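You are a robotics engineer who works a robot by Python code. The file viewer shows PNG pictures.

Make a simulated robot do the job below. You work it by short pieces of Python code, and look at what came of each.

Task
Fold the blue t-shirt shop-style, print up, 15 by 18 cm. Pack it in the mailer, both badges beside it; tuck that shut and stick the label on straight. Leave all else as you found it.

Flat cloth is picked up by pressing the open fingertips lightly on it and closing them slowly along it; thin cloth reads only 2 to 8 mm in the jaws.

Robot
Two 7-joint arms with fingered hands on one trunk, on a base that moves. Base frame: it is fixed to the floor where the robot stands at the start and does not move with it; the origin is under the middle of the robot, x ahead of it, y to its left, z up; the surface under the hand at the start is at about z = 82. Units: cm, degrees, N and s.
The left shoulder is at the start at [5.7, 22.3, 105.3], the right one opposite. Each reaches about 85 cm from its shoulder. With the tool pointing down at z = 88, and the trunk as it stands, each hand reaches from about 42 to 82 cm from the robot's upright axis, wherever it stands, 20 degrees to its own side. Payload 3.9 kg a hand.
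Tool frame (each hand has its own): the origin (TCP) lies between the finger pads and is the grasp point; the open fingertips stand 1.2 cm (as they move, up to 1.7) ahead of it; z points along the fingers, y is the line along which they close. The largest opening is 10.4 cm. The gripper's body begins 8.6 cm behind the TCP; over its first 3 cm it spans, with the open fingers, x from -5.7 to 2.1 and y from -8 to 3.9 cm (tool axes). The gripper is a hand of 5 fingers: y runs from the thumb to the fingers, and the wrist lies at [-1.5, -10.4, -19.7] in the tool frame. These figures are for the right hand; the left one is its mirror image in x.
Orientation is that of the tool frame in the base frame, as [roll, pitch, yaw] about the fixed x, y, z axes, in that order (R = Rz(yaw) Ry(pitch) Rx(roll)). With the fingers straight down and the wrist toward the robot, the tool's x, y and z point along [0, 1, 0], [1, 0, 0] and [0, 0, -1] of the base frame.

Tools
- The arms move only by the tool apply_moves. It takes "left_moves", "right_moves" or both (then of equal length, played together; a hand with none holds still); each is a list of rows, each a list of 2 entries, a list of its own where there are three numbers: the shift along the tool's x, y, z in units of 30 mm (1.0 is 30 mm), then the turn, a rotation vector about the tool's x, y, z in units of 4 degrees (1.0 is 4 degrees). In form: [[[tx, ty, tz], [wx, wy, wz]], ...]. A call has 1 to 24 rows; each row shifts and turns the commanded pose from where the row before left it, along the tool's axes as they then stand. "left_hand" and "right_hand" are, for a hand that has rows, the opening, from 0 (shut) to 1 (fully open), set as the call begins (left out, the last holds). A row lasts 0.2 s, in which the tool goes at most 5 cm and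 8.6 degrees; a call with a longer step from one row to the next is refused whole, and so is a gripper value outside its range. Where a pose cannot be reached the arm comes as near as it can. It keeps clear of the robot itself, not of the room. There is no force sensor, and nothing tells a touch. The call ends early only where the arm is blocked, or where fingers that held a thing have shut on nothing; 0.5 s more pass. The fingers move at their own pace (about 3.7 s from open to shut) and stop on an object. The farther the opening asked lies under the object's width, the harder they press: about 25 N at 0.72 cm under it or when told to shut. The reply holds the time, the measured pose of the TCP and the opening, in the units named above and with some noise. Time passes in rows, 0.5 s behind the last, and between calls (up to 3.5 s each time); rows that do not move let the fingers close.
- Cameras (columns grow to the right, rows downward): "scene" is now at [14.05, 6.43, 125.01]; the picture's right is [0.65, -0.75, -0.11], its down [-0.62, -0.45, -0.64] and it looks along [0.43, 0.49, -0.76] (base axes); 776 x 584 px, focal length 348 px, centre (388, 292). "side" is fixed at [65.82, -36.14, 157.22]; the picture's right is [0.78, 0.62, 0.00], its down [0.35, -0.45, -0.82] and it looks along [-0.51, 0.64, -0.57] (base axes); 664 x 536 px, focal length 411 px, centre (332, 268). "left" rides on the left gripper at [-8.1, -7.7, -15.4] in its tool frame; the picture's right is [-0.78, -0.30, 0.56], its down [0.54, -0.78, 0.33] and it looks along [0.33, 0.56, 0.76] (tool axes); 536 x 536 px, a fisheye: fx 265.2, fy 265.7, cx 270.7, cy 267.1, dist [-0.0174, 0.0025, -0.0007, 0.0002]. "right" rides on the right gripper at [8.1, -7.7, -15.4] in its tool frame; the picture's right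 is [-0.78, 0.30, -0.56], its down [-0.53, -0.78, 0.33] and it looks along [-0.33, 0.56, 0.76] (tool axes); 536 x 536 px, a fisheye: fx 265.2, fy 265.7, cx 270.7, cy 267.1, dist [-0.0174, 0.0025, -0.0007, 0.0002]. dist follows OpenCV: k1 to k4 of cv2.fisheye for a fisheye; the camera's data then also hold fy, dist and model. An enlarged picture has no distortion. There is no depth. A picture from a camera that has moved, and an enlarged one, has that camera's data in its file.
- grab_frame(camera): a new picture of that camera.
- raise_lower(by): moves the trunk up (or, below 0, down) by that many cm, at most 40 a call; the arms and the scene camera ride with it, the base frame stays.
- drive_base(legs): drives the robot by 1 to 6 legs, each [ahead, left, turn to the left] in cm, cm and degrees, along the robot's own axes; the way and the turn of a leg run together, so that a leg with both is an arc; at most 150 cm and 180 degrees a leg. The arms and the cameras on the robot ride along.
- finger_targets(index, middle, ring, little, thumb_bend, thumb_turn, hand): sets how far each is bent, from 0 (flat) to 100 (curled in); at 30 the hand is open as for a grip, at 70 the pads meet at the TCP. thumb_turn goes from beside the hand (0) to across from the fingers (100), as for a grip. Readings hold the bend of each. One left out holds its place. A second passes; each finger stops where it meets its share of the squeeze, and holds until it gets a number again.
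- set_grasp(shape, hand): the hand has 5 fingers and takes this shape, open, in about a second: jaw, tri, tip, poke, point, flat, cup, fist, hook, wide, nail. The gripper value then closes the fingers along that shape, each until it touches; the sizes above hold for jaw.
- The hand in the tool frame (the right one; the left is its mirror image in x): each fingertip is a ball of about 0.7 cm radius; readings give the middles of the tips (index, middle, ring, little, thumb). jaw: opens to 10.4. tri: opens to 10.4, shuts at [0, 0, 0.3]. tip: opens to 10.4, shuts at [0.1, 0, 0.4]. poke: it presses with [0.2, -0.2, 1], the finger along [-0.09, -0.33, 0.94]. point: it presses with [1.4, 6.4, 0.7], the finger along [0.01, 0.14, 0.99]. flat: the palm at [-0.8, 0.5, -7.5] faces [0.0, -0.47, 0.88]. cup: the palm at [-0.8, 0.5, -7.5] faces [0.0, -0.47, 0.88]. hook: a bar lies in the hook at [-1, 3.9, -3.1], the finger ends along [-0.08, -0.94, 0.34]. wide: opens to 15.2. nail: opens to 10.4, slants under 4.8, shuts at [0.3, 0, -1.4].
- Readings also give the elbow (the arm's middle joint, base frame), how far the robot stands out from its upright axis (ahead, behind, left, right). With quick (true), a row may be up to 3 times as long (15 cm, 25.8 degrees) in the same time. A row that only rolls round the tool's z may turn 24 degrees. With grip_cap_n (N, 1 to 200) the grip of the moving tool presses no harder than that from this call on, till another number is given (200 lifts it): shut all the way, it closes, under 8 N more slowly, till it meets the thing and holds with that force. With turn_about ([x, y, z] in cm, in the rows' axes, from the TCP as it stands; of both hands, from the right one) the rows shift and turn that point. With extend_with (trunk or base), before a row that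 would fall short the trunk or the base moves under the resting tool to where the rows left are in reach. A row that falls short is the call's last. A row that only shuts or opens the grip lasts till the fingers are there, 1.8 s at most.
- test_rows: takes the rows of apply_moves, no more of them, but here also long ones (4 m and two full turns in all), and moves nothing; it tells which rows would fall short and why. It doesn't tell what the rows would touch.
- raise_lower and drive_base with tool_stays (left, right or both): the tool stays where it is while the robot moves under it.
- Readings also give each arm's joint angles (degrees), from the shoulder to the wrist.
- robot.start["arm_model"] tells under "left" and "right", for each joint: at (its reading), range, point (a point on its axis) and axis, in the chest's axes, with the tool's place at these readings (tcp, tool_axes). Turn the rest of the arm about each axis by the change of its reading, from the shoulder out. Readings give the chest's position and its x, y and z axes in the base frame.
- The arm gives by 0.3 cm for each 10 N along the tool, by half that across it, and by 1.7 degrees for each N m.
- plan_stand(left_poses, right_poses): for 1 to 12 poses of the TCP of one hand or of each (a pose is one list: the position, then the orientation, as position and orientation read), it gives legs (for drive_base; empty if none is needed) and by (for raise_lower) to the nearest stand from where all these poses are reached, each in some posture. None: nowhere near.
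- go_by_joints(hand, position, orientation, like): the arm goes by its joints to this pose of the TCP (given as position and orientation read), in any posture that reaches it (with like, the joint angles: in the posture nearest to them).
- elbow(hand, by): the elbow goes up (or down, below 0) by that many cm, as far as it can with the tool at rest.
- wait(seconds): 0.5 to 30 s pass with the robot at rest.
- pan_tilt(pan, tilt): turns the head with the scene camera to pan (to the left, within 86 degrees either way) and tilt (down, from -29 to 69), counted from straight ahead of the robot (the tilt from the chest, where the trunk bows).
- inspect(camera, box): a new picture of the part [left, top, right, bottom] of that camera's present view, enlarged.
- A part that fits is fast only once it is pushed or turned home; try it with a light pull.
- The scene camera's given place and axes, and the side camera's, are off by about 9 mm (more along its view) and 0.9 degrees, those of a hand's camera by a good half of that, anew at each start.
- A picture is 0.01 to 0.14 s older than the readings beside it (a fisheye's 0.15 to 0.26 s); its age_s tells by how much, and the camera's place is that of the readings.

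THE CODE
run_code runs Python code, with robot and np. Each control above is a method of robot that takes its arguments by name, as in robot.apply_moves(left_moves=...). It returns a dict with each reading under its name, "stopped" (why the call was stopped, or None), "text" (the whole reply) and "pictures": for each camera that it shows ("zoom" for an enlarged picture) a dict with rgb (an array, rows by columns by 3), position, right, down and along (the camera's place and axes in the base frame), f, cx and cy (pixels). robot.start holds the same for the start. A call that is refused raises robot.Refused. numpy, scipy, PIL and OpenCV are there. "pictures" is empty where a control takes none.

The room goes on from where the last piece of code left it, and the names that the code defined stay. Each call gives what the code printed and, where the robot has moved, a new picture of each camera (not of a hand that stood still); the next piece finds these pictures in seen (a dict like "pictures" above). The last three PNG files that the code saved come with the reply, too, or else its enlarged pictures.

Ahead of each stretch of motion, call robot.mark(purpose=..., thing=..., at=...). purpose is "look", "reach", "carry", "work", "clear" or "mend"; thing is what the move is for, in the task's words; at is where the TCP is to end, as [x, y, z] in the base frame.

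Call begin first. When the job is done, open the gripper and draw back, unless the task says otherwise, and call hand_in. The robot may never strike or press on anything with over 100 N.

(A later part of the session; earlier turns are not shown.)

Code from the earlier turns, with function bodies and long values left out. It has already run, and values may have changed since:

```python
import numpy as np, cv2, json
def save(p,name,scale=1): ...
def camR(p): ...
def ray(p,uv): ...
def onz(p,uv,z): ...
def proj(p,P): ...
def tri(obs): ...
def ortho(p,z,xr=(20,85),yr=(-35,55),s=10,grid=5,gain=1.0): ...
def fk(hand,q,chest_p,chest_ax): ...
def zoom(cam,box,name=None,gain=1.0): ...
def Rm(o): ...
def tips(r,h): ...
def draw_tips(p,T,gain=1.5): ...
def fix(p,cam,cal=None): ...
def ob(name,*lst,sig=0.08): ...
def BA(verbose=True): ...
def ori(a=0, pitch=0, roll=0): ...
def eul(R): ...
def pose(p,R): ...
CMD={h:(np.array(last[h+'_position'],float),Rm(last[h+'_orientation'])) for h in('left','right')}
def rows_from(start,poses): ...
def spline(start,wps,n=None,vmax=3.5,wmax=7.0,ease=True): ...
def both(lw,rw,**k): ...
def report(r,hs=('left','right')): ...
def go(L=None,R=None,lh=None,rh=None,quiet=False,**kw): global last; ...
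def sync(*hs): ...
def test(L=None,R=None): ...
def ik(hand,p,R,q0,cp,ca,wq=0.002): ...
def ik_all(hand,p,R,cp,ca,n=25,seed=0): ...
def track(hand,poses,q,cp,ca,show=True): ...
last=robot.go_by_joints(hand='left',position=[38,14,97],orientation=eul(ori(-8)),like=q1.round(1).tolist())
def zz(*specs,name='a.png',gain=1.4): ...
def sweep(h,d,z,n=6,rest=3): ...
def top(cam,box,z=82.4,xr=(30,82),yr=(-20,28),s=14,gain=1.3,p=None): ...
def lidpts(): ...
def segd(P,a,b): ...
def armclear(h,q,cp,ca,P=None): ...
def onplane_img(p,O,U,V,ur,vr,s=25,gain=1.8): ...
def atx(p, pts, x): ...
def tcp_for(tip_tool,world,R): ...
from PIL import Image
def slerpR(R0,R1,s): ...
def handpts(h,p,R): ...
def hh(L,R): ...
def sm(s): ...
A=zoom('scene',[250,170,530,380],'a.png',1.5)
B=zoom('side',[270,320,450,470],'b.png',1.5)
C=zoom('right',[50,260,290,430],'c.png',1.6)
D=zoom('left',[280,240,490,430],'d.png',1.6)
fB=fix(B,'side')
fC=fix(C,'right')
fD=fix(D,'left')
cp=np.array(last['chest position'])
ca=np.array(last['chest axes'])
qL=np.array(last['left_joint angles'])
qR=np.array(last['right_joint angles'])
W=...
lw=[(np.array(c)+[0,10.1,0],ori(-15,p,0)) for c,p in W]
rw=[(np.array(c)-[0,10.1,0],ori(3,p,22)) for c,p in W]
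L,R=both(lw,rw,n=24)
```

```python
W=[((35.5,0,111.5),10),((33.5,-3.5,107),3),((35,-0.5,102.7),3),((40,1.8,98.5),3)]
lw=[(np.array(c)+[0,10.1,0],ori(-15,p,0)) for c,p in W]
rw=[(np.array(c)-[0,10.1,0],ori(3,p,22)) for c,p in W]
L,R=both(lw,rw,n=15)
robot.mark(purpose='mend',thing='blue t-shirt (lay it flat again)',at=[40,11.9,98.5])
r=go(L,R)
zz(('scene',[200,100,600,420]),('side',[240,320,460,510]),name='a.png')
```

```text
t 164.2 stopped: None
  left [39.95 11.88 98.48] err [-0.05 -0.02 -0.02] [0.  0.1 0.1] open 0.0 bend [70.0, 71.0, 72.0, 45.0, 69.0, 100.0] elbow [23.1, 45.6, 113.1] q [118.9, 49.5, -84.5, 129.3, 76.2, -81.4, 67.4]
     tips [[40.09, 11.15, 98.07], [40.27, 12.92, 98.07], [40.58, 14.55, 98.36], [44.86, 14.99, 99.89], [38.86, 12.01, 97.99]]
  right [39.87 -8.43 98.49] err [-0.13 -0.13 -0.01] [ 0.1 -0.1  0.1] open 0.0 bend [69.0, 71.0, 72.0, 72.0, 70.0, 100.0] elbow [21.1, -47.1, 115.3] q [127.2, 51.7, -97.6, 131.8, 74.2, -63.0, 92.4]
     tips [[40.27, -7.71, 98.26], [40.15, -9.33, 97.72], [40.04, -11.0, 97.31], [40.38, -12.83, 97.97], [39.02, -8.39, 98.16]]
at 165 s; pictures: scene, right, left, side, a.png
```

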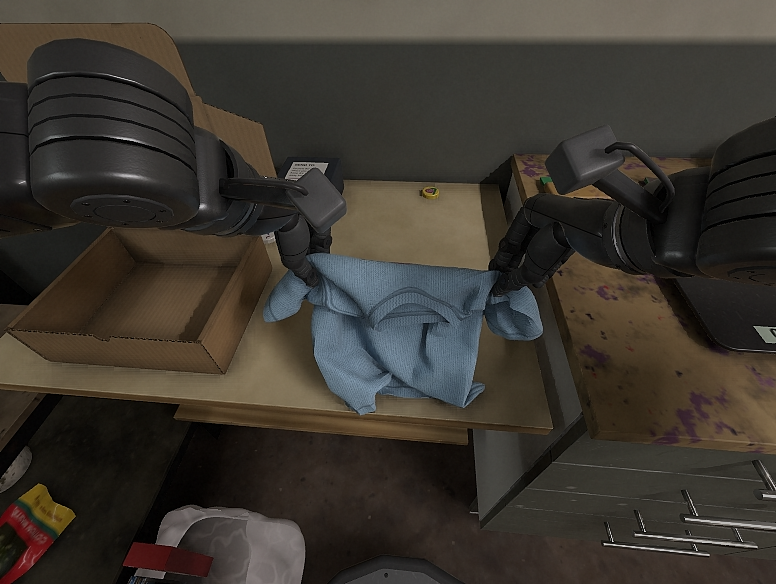

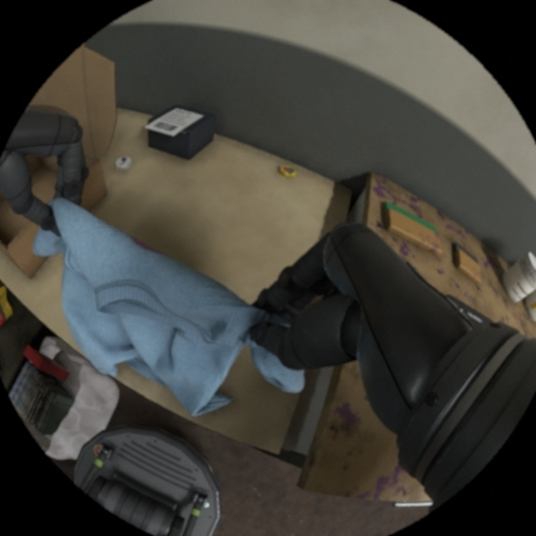

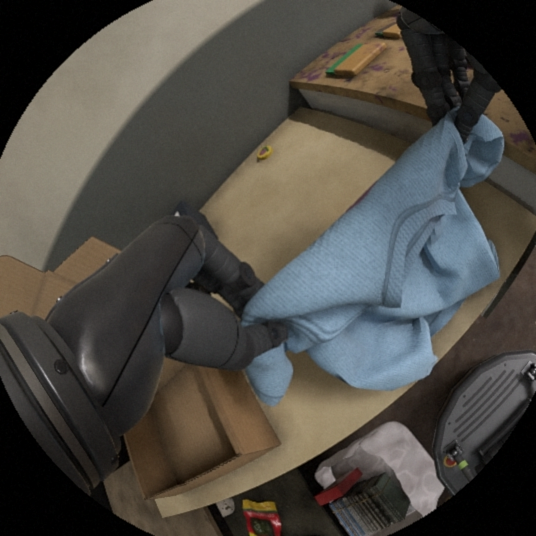

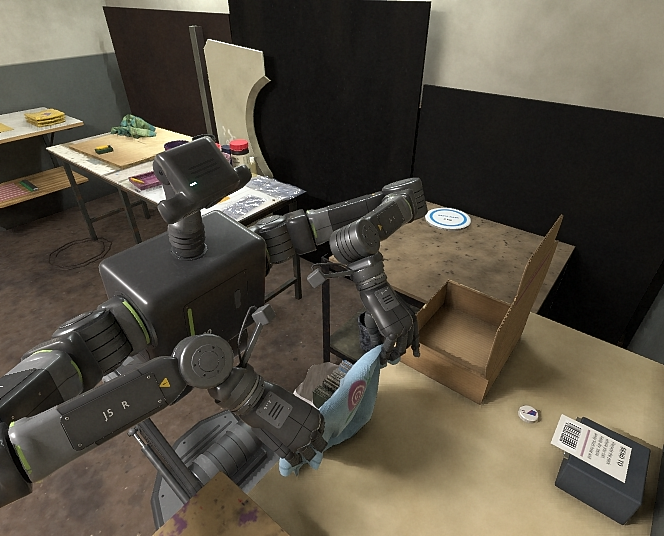

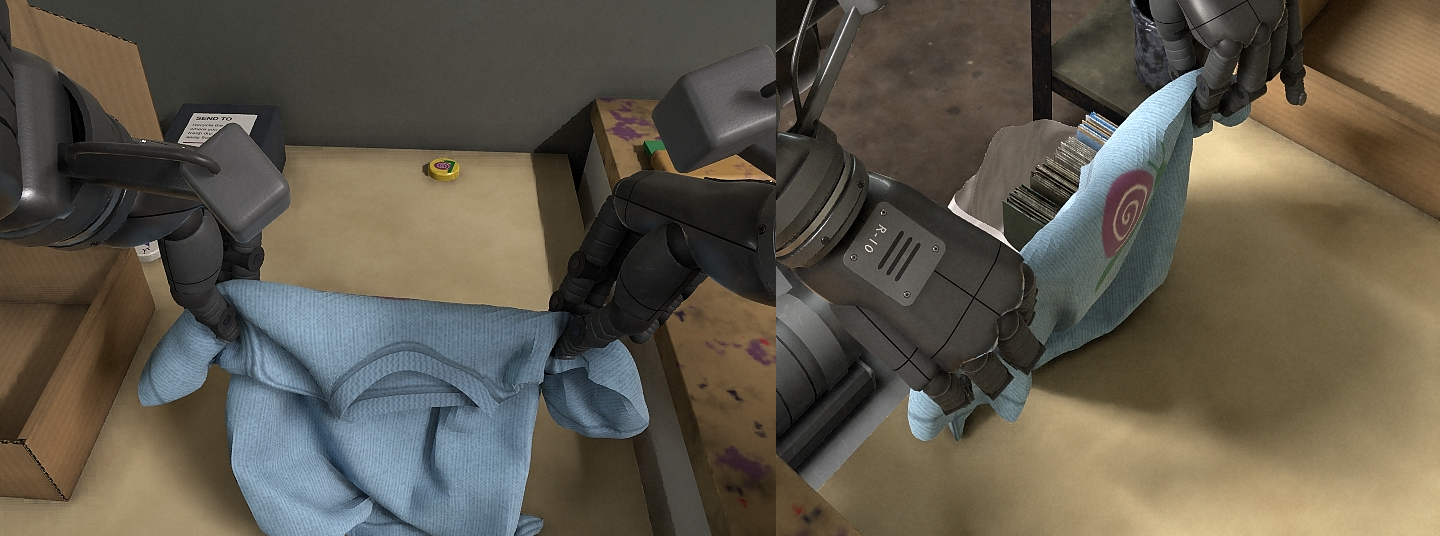

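```python
A=zoom('scene',[290,290,510,440],'a.png',1.5)
C=zoom('right',[50,290,270,440],'c.png',1.6)
```

```text
at 165 s; pictures: a.png, c.png
```

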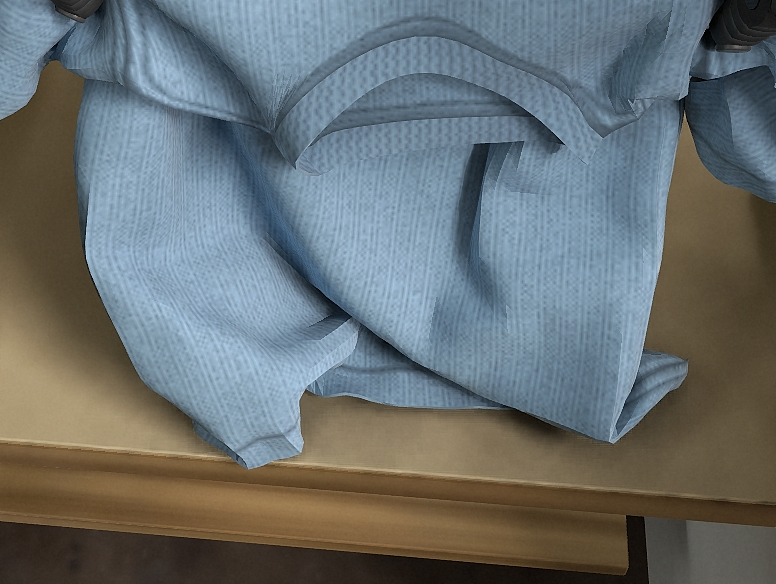

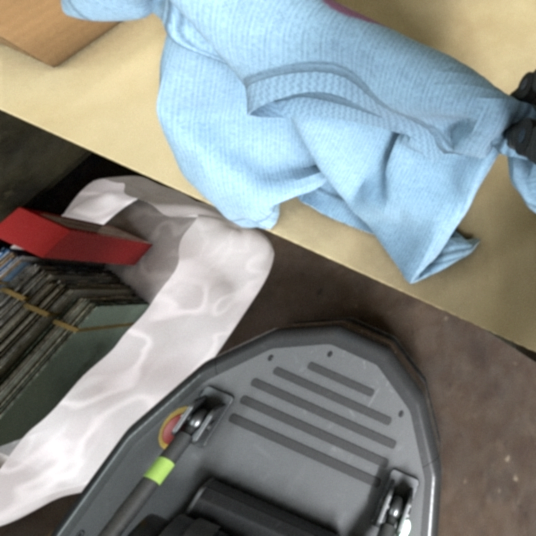

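```python
W=[((48.5,2,93),2),((55,1.8,88.3),0),((58.5,1.8,86.3),0)]
lw=[(np.array(c)+[0,10.2,0],ori(-15,p,0)) for c,p in W]
rw=[(np.array(c)-[0,10.2,0],ori(3,p,22)) for c,p in W]
L,R=both(lw,rw,n=11)
robot.mark(purpose='mend',thing='blue t-shirt (lay it flat again)',at=[58.5,12,86.3])
r=go(L,R)
zz(('scene',[220,170,600,430]),('side',[270,350,520,536]),name='a.png')
```

```text
t 167.3 stopped: None
  left [58.46 11.94 86.34] err [-0.04 -0.06  0.04] [-0.2 -0.3  0.1] open 0.0 bend [70.0, 71.0, 72.0, 45.0, 69.0, 100.0] elbow [29.2, 39.6, 107.0] q [103.0, 36.1, -93.8, 90.8, 66.5, -60.5, 47.1]
     tips [[58.58, 11.21, 85.91], [58.76, 12.99, 85.93], [59.09, 14.61, 86.21], [63.43, 15.04, 87.56], [57.35, 12.08, 85.9]]
  right [58.38 -8.63 86.41] err [-0.12 -0.23  0.11] [-0.2 -0.2  0. ] open 0.0 bend [69.0, 71.0, 72.0, 72.0, 70.0, 100.0] elbow [28.8, -40.8, 109.0] q [108.0, 36.9, -104.4, 91.9, 72.8, -43.5, 69.9]
     tips [[58.76, -7.91, 86.15], [58.62, -9.54, 85.63], [58.49, -11.21, 85.25], [58.86, -13.04, 85.9], [57.52, -8.6, 86.13]]
at 167 s; pictures: scene, right, left, side, a.png
```

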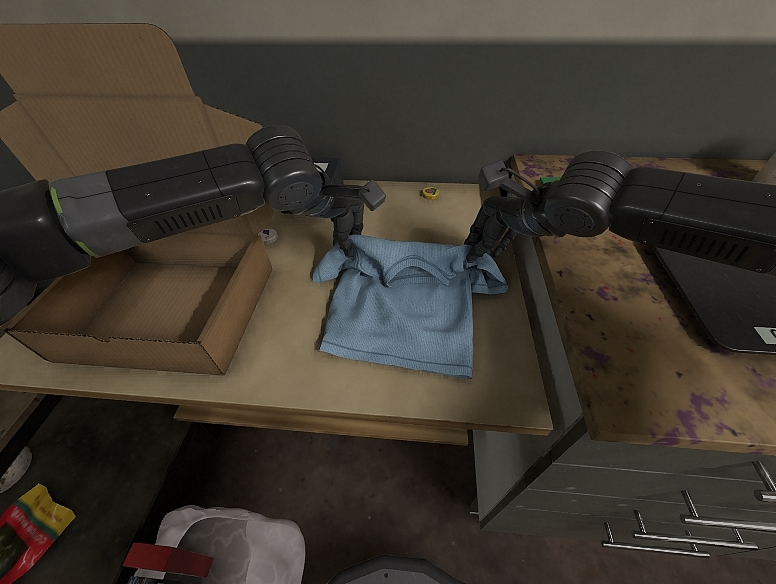

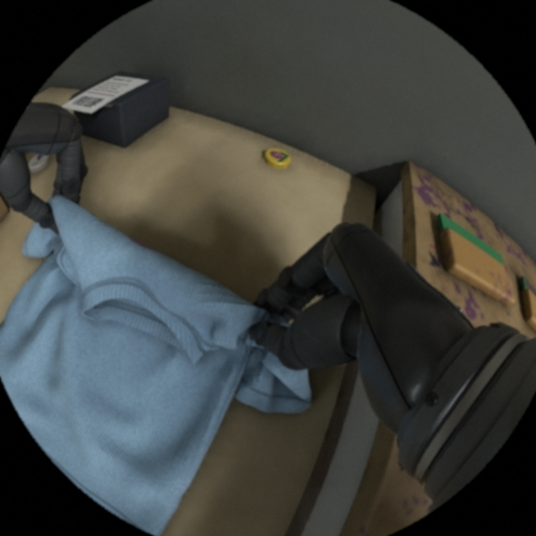

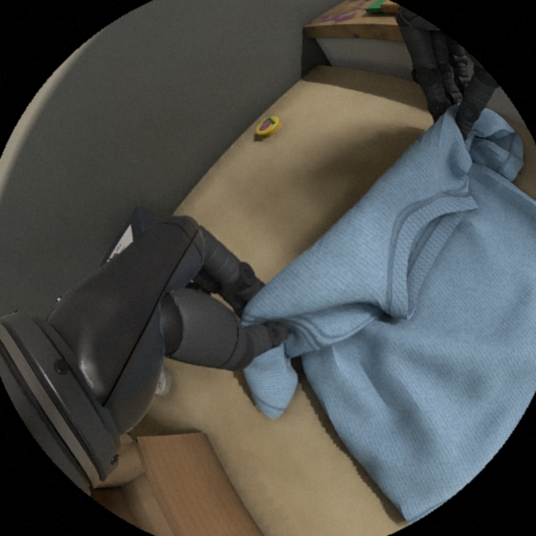

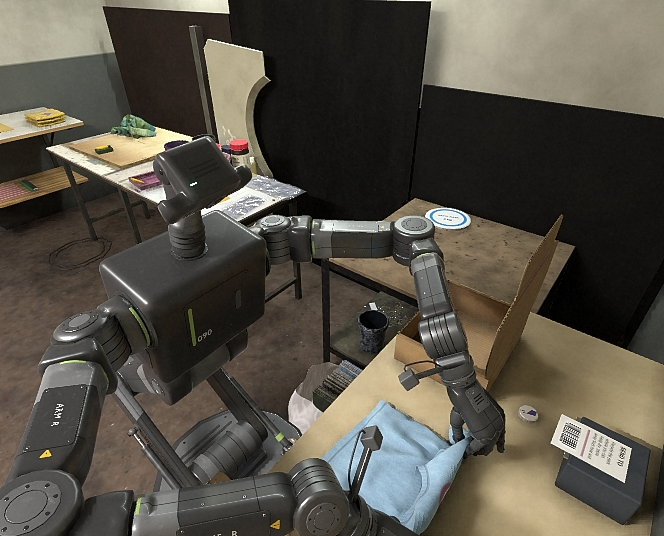

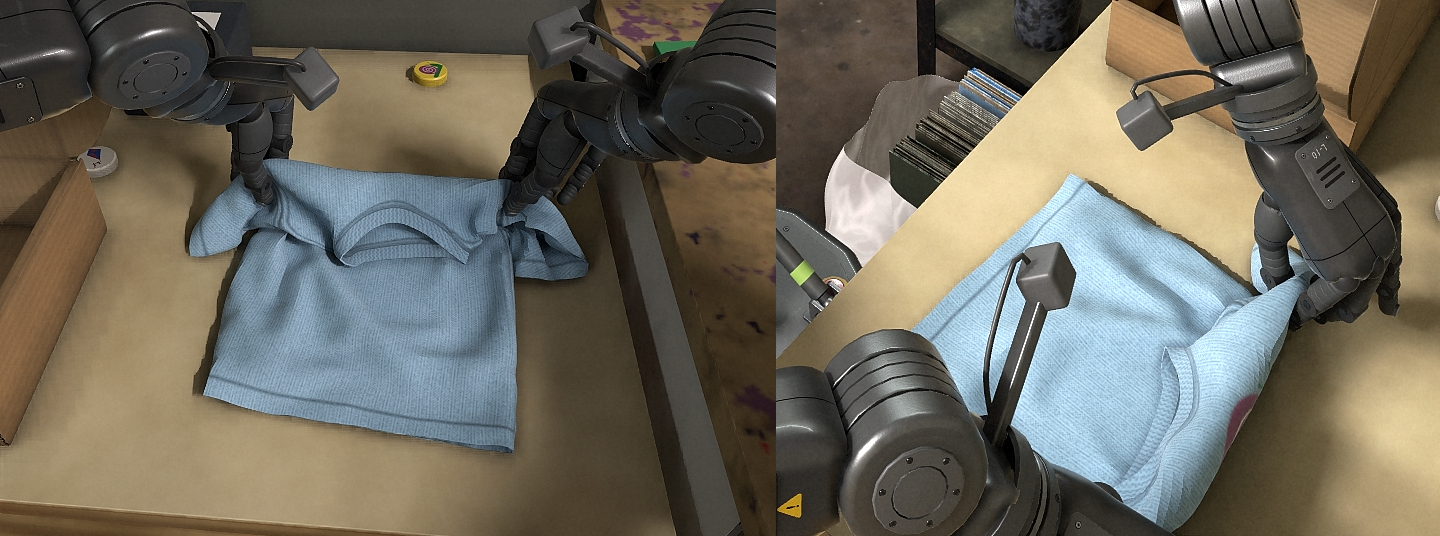

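```python
A=zoom('scene',[290,210,530,390],'a.png',1.5)
fA=fix(A,'scene')
o=top('scene',[290,210,530,390],z=82.4,xr=(30,70),yr=(-20,24),s=18,gain=1.5)
print(type(o))
print(CMD['left'][0],CMD['right'][0])
```

```text
<class 'numpy.ndarray'>
[58.5 12.  86.3] [58.5 -8.4 86.3]
at 167 s; pictures: a.png
```

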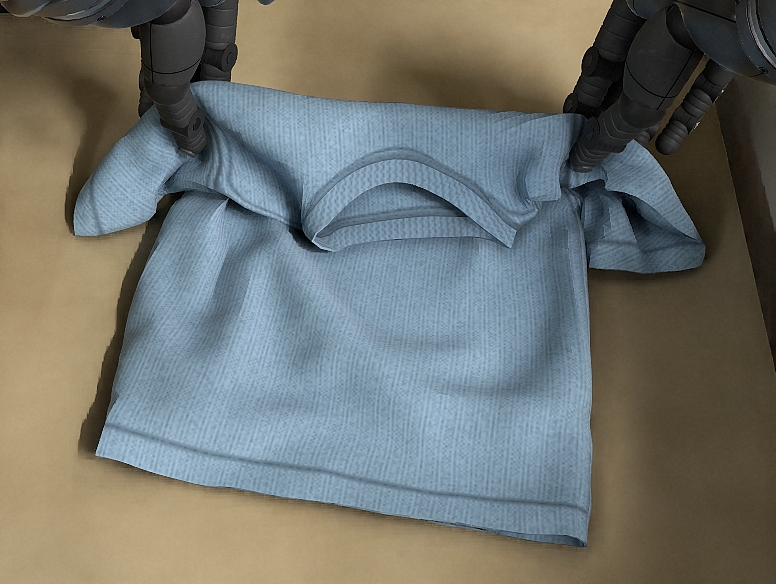

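```python
for nm,uv,z in [('hemL',(96,455),82.8),('hemR',(587,547),82.4),('hem mid',(340,503),82.4),('armpitL',(172,200),83.5),('armpitR',(583,205),83),('cuffL',(75,235),82.6),('cuffR',(704,265),82.6),('collarL',(330,250),84),('collarR',(513,247),84),('backcollar mid',(420,238),84),('side L mid',(125,340),83),('side R mid',(592,400),82.4)]:
    print(nm,onz(fA,uv,z).round(1))
Image.fromarray(o).save('t.png')
Cc=zoom('right',[30,230,270,420],'c.png',1.6)
Dd=zoom('left',[290,150,510,370],'d.png',1.6)
```

```text
hemL [39.5 13.8 82.8]
hemR [36.7 -7.9 82.4]
hem mid [38.1  2.7 82.4]
armpitL [55.3 13.1 83.5]
armpitR [56.9 -9.  83. ]
cuffL [53.2 18.1 82.6]
cuffR [ 53.3 -15.   82.6]
collarL [51.7  4.2 84. ]
collarR [52.5 -5.1 84. ]
backcollar mid [52.8 -0.3 84. ]
side L mid [45.9 13.8 83. ]
side R mid [44.4 -8.7 82.4]
at 167 s; pictures: t.png, c.png, d.png
```

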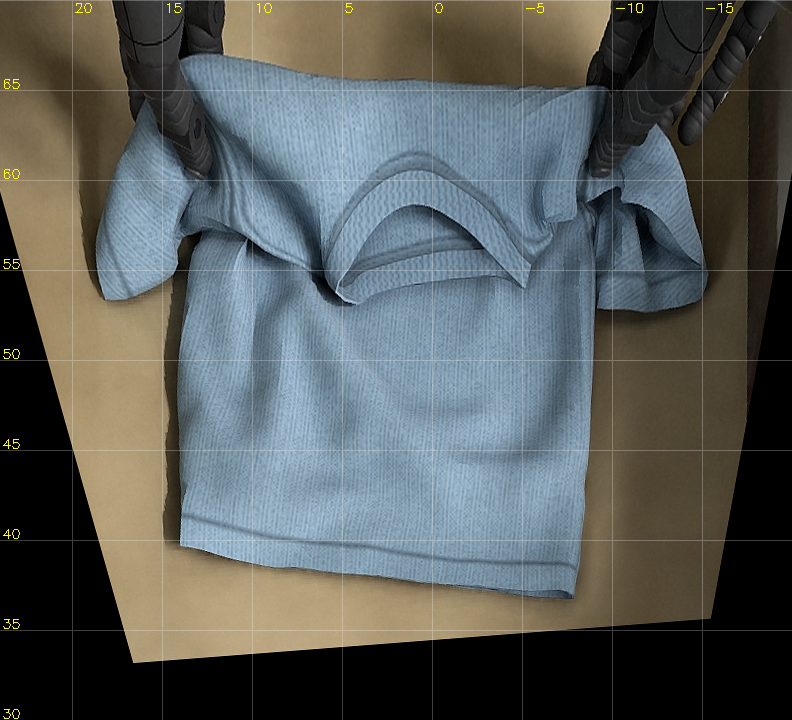

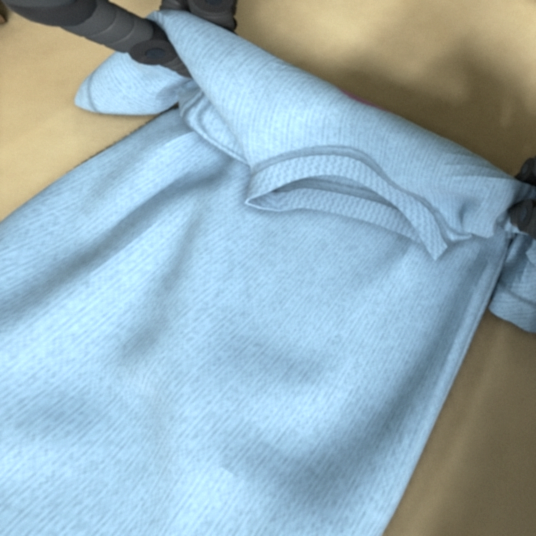

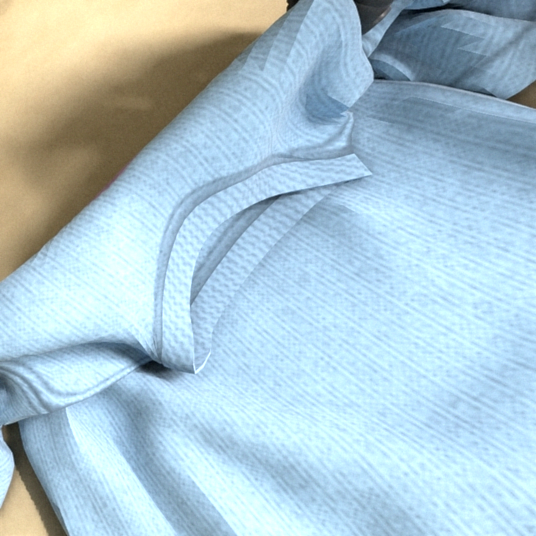

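```python
zz(('scene',[420,320,500,390]),('scene',[305,300,385,370]),name='a.png',gain=1.7)
zz(('scene',[430,240,520,330]),('scene',[300,235,390,325]),name='b.png',gain=1.7)
zz(('right',[110,400,260,535]),('left',[300,380,450,530]),('side',[350,390,430,455]),name='c.png',gain=1.3)
```

```text
at 167 s; pictures: a.png, b.png, c.png
```

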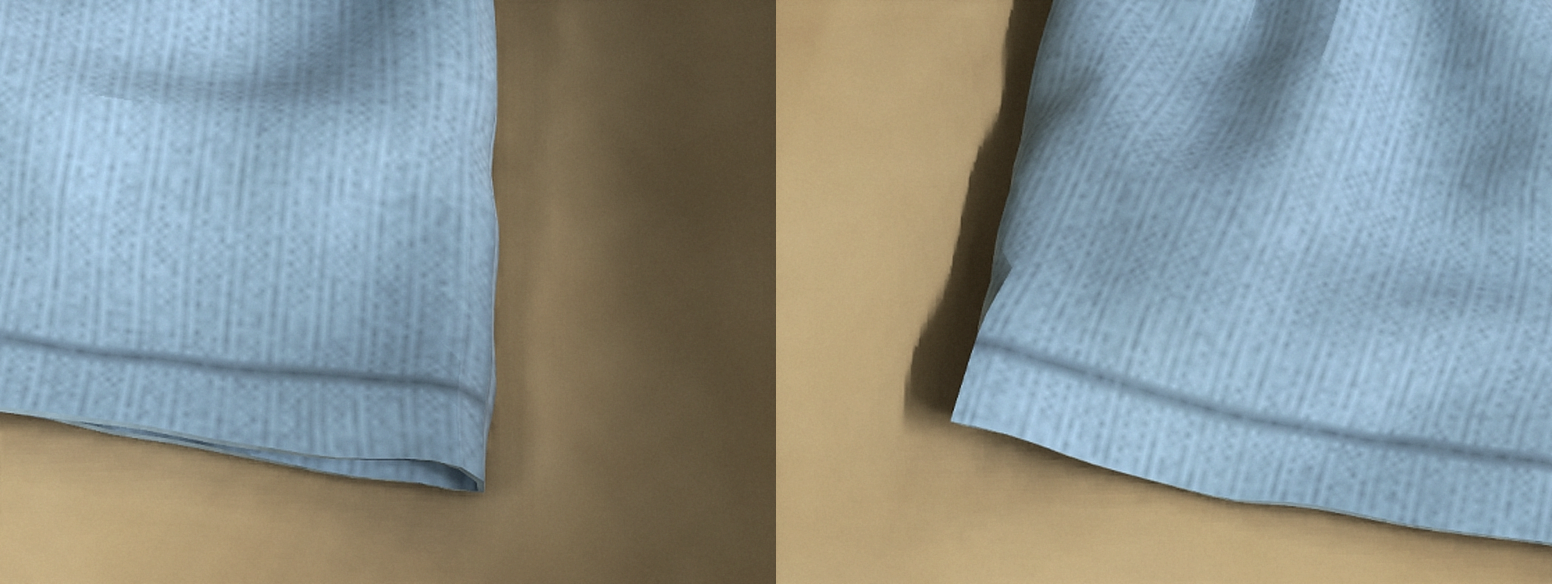

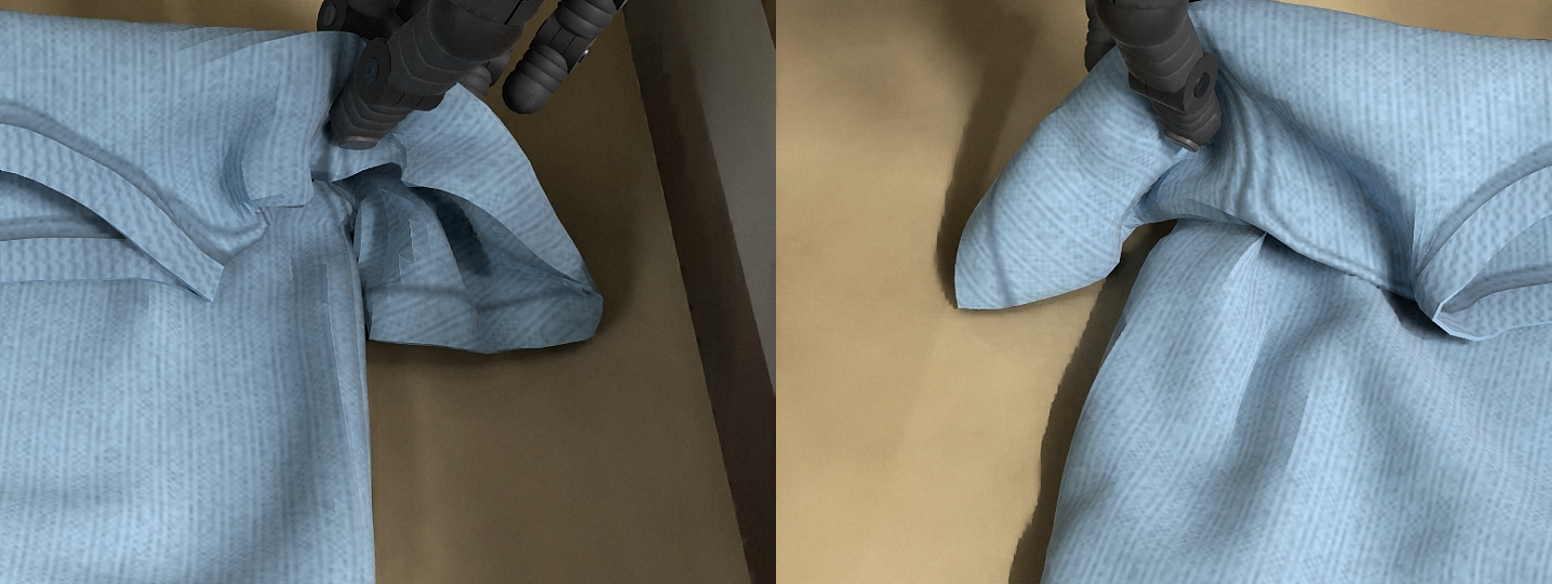

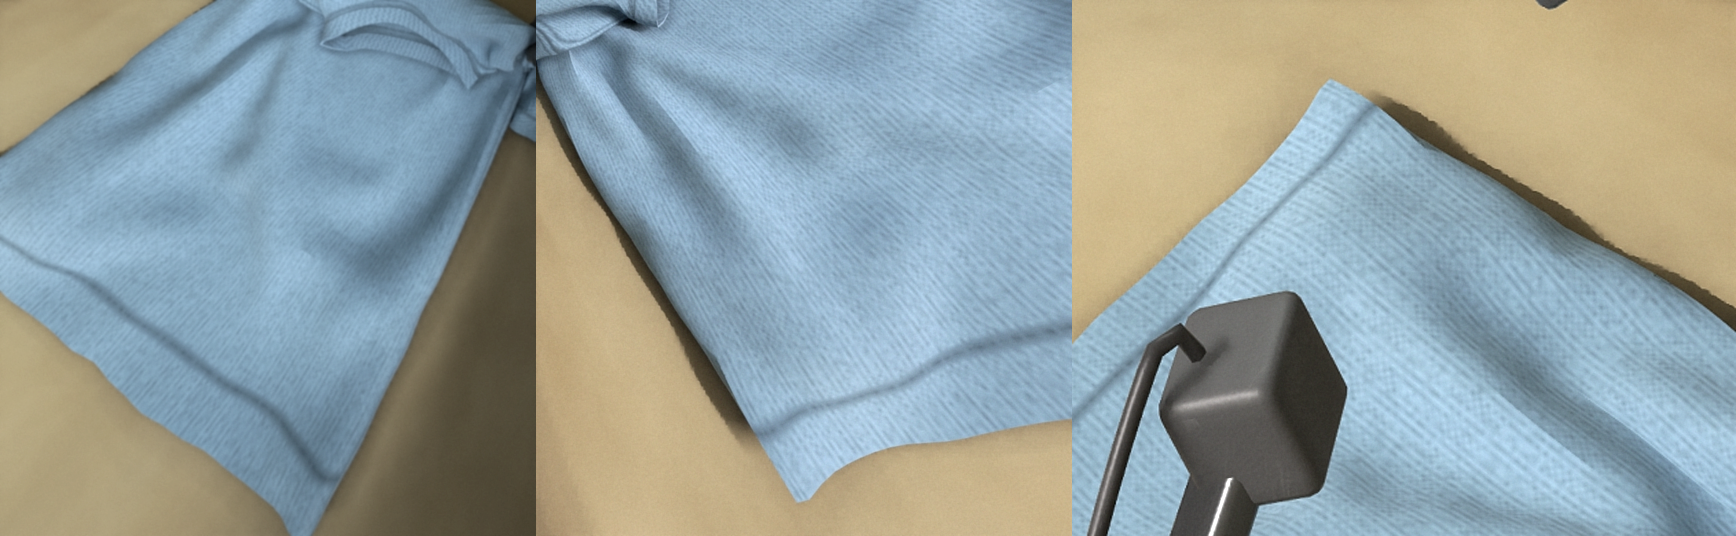

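```python
def wingclear(h,p,R):
    # distance of the hand's spheres to the lid plane's outline
    P=[]
    for z in np.arange(90,111,1.0):
        y0=np.interp(z,[90,92,95,97,111],[27.5,24.5,22.3,20.7,20.7])
        for y in np.arange(y0,59,1.0): P.append((56.1,y,z))
    P=np.array(P)
    return round(min(np.linalg.norm(P-x,axis=1).min()-r for x,r in handpts(h,p,R)),1)
lw=[(np.array([58.5,15.0,85.3]),ori(-5,0,15))]
rw=[(np.array([58.5,-5.4,85.5]),ori(3,0,18))]
L,R=both(lw,rw,n=5)
print([wingclear('left',*x) for x in L],hh(L,R))
robot.mark(purpose='mend',thing='blue t-shirt (lay it flat again)',at=[58.5,-5.4,85.5])
r=go(L,R,quiet=True)
p,Rr=CMD['right']
R2=[(p,Rr)]*3+spline(CMD['right'],[(np.array([58.5,-6.5,89.5]),ori(3,0,12)),(np.array([58,-9.5,93]),ori(0,0,0))],n=7)
robot.mark(purpose='reach',thing='blue t-shirt (right sleeve)',at=[58,-9.5,93])
r=go(None,R2,rh=0.5)
A=zoom('scene',[290,210,530,390],'a.png',1.5)
C=zoom('right',[120,240,340,440],'c.png',1.6)
```

```text
[np.float64(2.6), np.float64(2.5), np.float64(2.5), np.float64(2.6), np.float64(2.6)] [7.7 6.3 5.  4.  3.4]
t 172.0 stopped: None
  right [57.92 -9.68 93.08] err [-0.08 -0.18  0.08] [ 0.1 -0.3 -0.1] open 5.16 bend [49.0, 50.0, 50.0, 50.0, 50.0, 100.0] elbow [29.7, -35.9, 116.0] q [121.6, 27.1, -108.0, 89.9, 75.0, -65.6, 68.4]
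     tips [[61.2, -9.1, 92.78], [61.21, -10.79, 92.72], [61.27, -12.34, 93.09], [61.4, -13.84, 94.25], [54.47, -9.63, 92.74]]
at 172 s; pictures: scene, right, left, side, a.png, c.png
```

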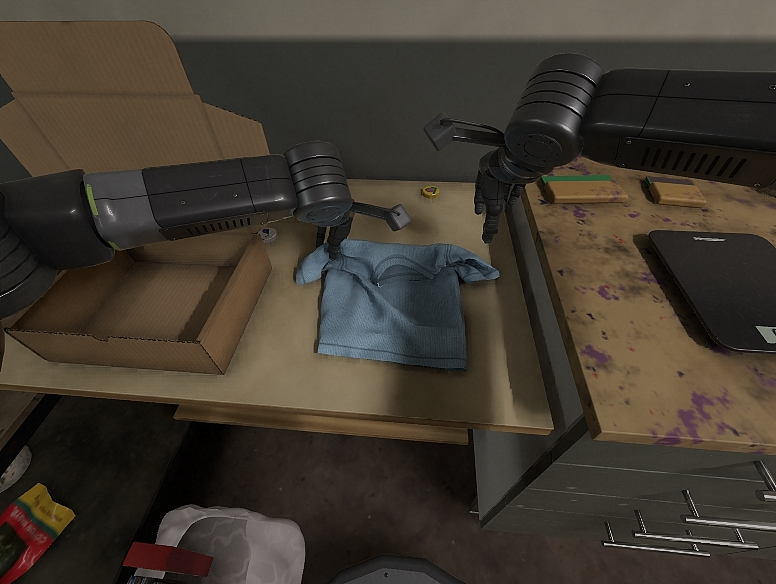

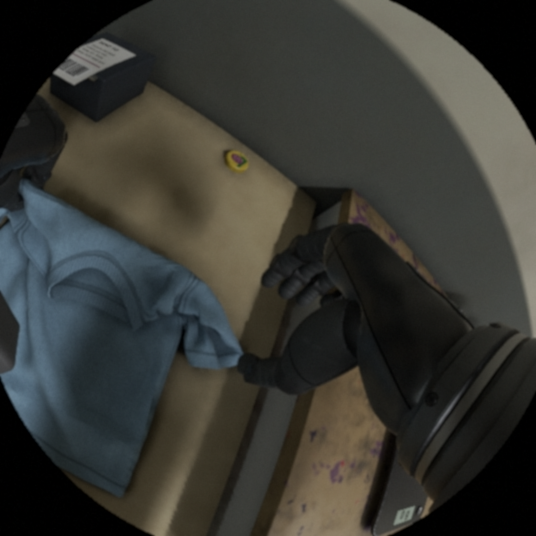

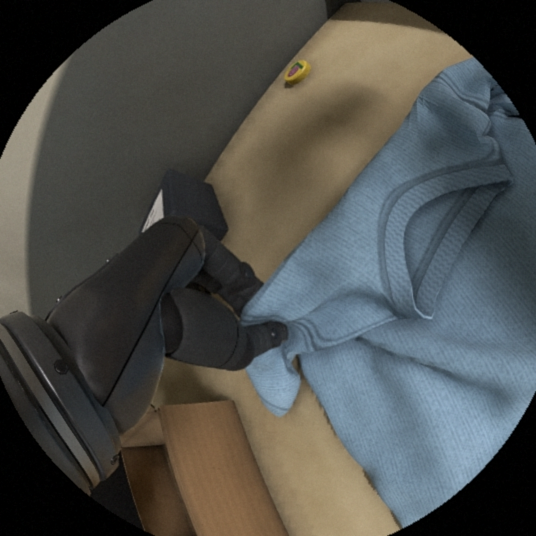

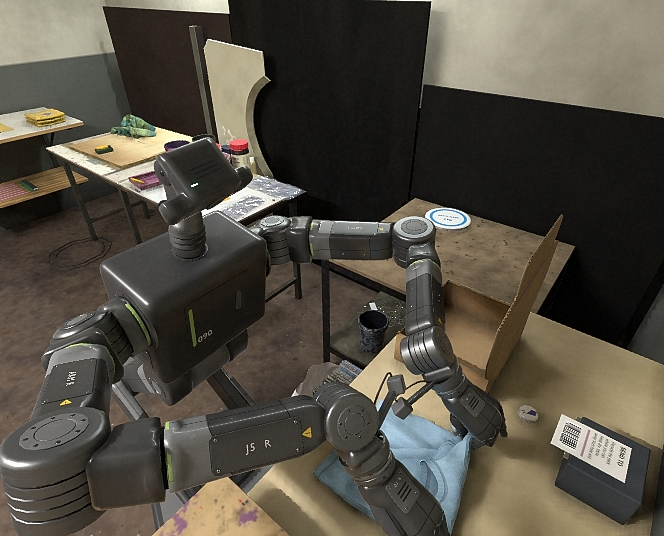

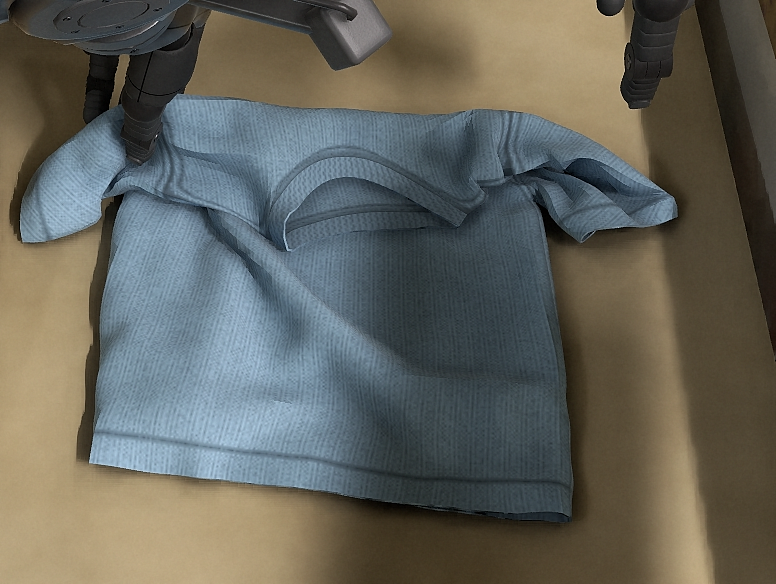

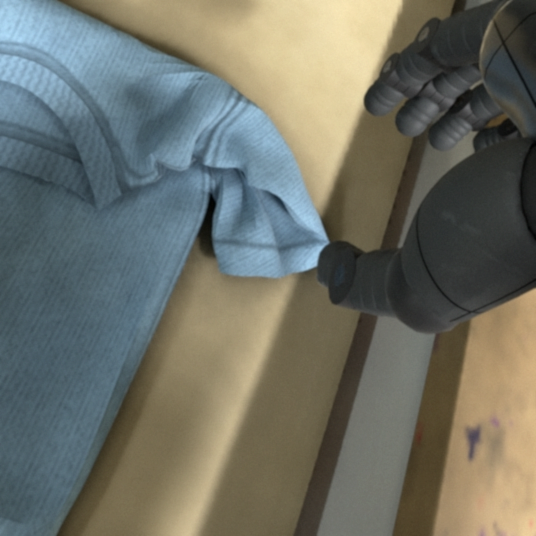

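```python
o=top('scene',[280,210,530,390],z=82.5,xr=(30,70),yr=(-20,26),s=18,gain=1.6)
Image.fromarray(o).save('t.png')
print(robot.start['pictures'].keys())
ps=fix(robot.start['pictures']['side'],'side')
o2=top('side',None,z=82.4,xr=(30,82),yr=(-20,28),s=16,gain=1.2,p=robot.start['pictures']['side'])
Image.fromarray(o2).save('t2.png')
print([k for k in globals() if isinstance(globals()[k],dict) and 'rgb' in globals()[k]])
import glob; print(sorted(glob.glob('*.png')))
```

```text
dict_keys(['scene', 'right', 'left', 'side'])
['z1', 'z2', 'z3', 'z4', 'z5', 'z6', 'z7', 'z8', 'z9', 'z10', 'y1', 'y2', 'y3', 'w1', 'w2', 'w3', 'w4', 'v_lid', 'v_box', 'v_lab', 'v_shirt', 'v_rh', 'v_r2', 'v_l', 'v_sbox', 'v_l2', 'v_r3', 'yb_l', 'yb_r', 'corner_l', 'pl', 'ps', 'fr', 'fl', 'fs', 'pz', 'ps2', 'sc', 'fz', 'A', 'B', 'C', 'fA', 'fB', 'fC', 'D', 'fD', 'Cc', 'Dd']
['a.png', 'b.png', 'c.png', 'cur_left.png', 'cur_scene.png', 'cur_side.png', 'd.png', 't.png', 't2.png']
at 172 s; pictures: t.png, t2.png
```

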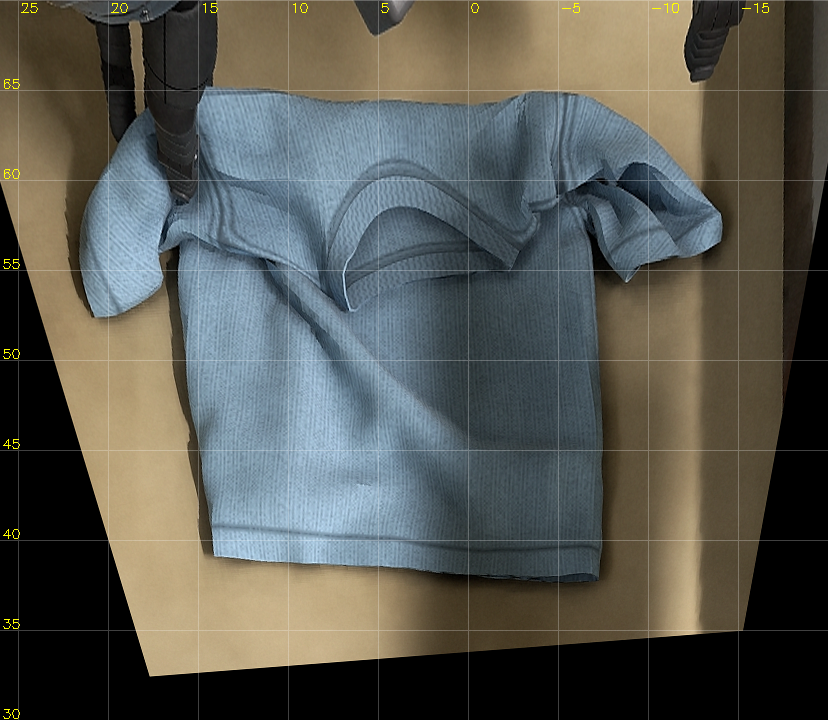

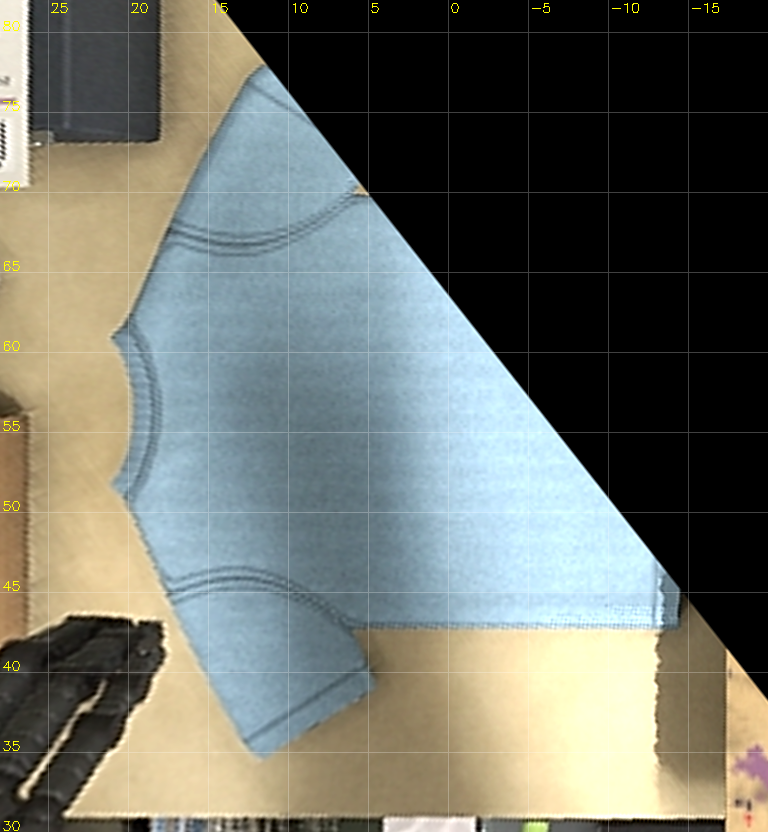

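```python
def strip(cam,boxes,name,gain=2.0,crop=(0.25,0.75)):
    ims=[]
    for b in boxes:
        p=robot.inspect(camera=cam,box=b)['pictures']['zoom']
        im=np.clip(p['rgb'].astype(float)*gain,0,255).astype(np.uint8)
        H=im.shape[0]; ims.append(im[int(H*crop[0]):int(H*crop[1])])
    im=np.hstack(ims)
    Image.fromarray(im).save(name)
strip('scene',[[305,325,385,385],[395,335,475,395]],'a.png',2.2)
zz(('right',[70,420,170,520]),('side',[300,445,370,505]),('left',[340,430,440,530]),name='b.png',gain=1.5)
```

```text
at 172 s; pictures: a.png, b.png
```

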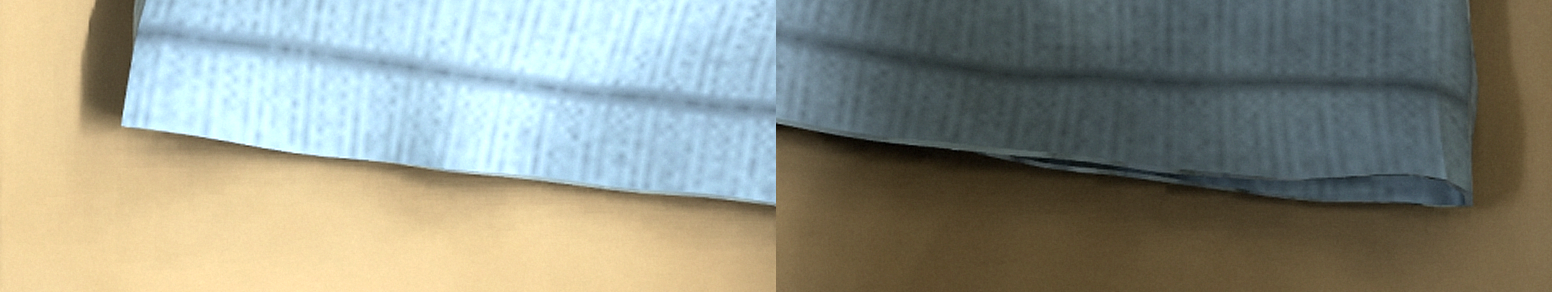

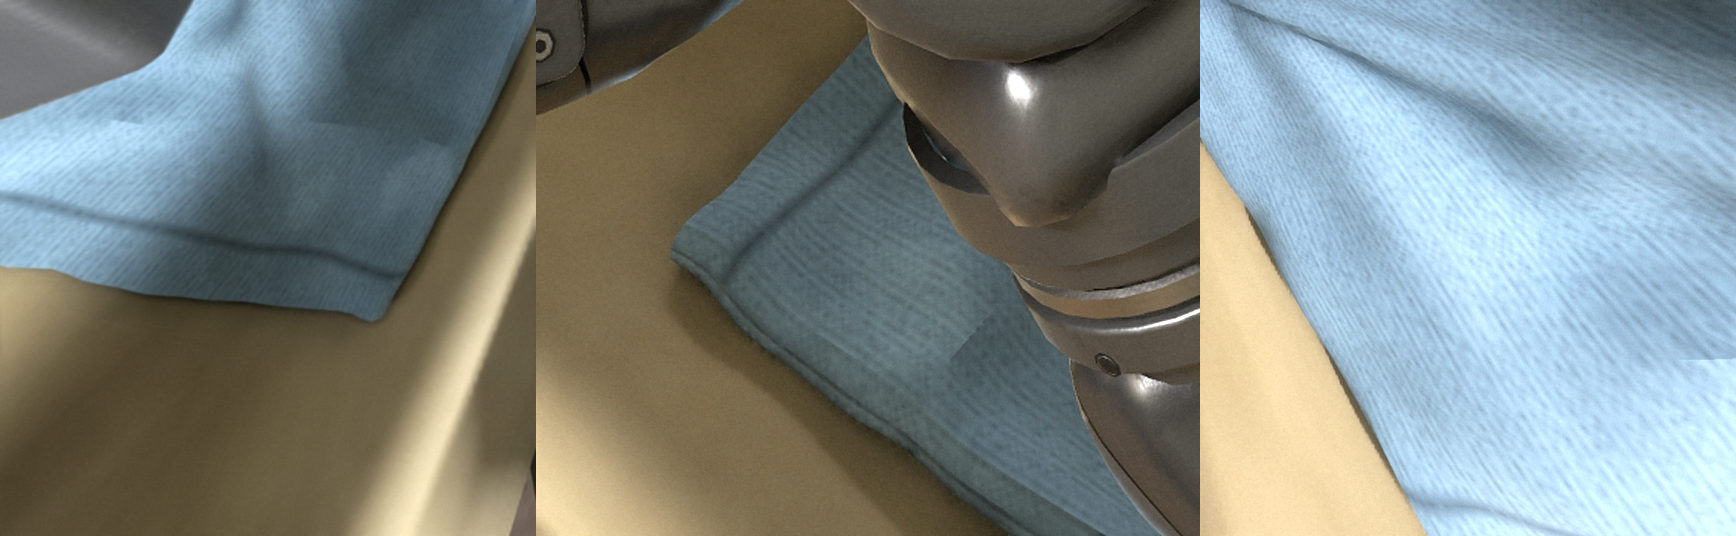

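```python
fA=fix(A,'scene'); fC=fix(C,'right')
for nm,a,c in [('cuff low corner',(585,242),(220,273)),('shoulder pt',(506,178),(197,160)),('seam at ridge',(514,113),(243,98)),('collar R',(461,226),(100,208)),('hood',(570,160),(250,186))]:
    print(nm,tri([(fA,a),(fC,c)]))
for z in [82.3,83,84]:
    print(z,[onz(fC,uv,z).round(1) for uv in [(275,135),(300,180),(322,235),(270,277),(214,200)]], onz(fA,(677,212),z).round(1))
oc=top('right',[120,240,340,440],z=83,xr=(48,68),yr=(-20,2),s=30,gain=1.6)
Image.fromarray(oc).save('t.png')
```

```text
cuff low corner (array([53.96, -8.75, 82.88]), array([0.16, 0.16]))
shoulder pt (array([58.28, -4.88, 83.19]), array([0.03, 0.03]))
seam at ridge (array([61.79, -5.19, 84.86]), array([0.07, 0.07]))
collar R (array([54.35, -2.31, 83.29]), array([0.14, 0.14]))
hood (array([57.82, -7.78, 85.04]), array([0.29, 0.29]))
82.3 [array([62. , -8.2, 82.3]), array([ 60.3, -10.8,  82.3]), array([ 58. , -13.3,  82.3]), array([ 54.8, -11.3,  82.3]), array([57.1, -6.8, 82.3])] [ 57.2 -14.1  82.3]
83 [array([61.7, -8. , 83. ]), array([ 60. , -10.5,  83. ]), array([ 57.8, -13. ,  83. ]), array([ 54.7, -11.1,  83. ]), array([56.9, -6.6, 83. ])] [ 56.4 -13.9  83. ]
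84 [array([61.2, -7.8, 84. ]), array([ 59.7, -10.2,  84. ]), array([ 57.5, -12.6,  84. ]), array([ 54.5, -10.7,  84. ]), array([56.7, -6.4, 84. ])] [ 55.4 -13.6  84. ]
at 172 s; pictures: t.png
```

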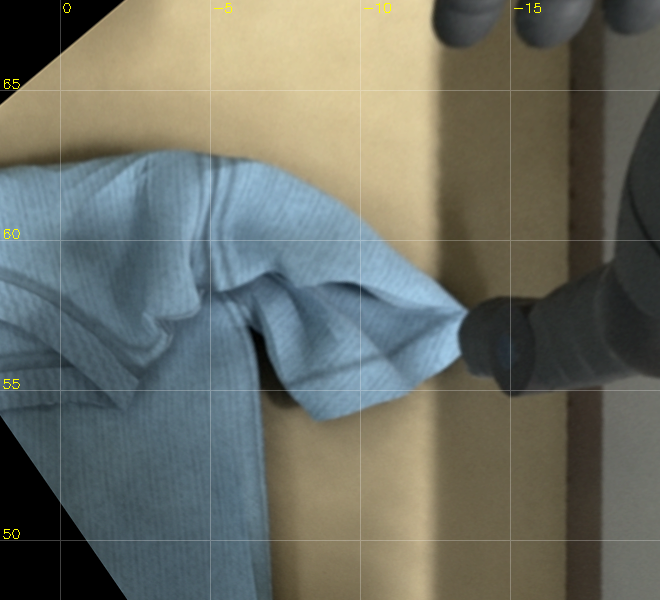

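```python
Rr=ori(-5,1,12)
PR=np.array([57.3,-9.4,83.6])
p,Rl=CMD['left']
Lp=[(p,Rl)]*3+spline(CMD['left'],[(np.array([58,15.3,88.5]),ori(-8,0,18)),(np.array([56.5,17.3,91.5]),ori(-12,0,25))],n=7)
Rp=spline(CMD['right'],[(PR+[0,0,4],Rr),(PR,Rr)],n=10)
print([wingclear('left',*x) for x in Lp],hh(Lp,Rp))
for tt in [(0.6,4.7,0.35),(-1.1,4.75,0.4),(-2.8,4.8,0),(0,-4.8,0.25)]: print((PR+Rr@np.array(tt)).round(2))
```

```text
[np.float64(2.6), np.float64(2.6), np.float64(2.6), np.float64(2.5), np.float64(2.3), np.float64(2.3), np.float64(2.3), np.float64(2.1), np.float64(1.6), np.float64(1.1)] [6.7 6.4 6.  5.3 4.4 4.1 3.7 4.  4.8 5.4]
[62.04 -9.15 83.46]
[ 61.96 -10.8   83.06]
[ 61.85 -12.55  83.1 ]
[52.53 -8.93 83.27]
at 172 s; pictures: none, as the robot has not moved
```

```python
Lp=[(p,Rl)]*3+spline(CMD['left'],[(np.array([58,15.2,88.5]),ori(-8,0,18)),(np.array([56.5,16.4,91.0]),ori(-12,0,25))],n=7)
robot.mark(purpose='reach',thing='blue t-shirt (both sleeves)',at=PR.tolist())
r=go(Lp,Rp,lh=0.55,rh=0.8)
A=zoom('scene',[280,210,530,390],'a.png',1.5)
C=zoom('right',[170,240,340,410],'c.png',1.6)
D=zoom('left',[220,270,420,470],'d.png',1.6)
```

```text
t 174.7 stopped: None
  left [56.5  16.39 90.99] err [ 0.   -0.01 -0.01] [0.  0.1 0.2] open 5.85 bend [47.0, 48.0, 48.0, 49.0, 47.0, 100.0] elbow [29.61, 37.9, 111.9] q [113.7, 32.6, -100.9, 98.2, 57.5, -80.7, 49.4]
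     tips [[59.88, 15.3, 90.37], [60.29, 16.78, 91.15], [60.53, 18.09, 92.19], [60.66, 19.03, 93.63], [52.92, 17.31, 90.66]]
  right [57.22 -9.62 83.61] err [-0.08 -0.22  0.01] [-0.2  0.2  0.1] open 8.37 bend [38.0, 38.0, 38.0, 38.0, 38.0, 99.0] elbow [29.8, -38.9, 110.1] q [110.7, 32.9, -110.1, 96.5, 60.5, -54.3, 86.5]
     tips [[62.08, -9.3, 83.25], [61.95, -11.03, 83.02], [61.89, -12.7, 83.04], [61.84, -14.53, 84.23], [52.41, -9.17, 83.24]]
at 175 s; pictures: scene, right, left, side, a.png, c.png, d.png
```

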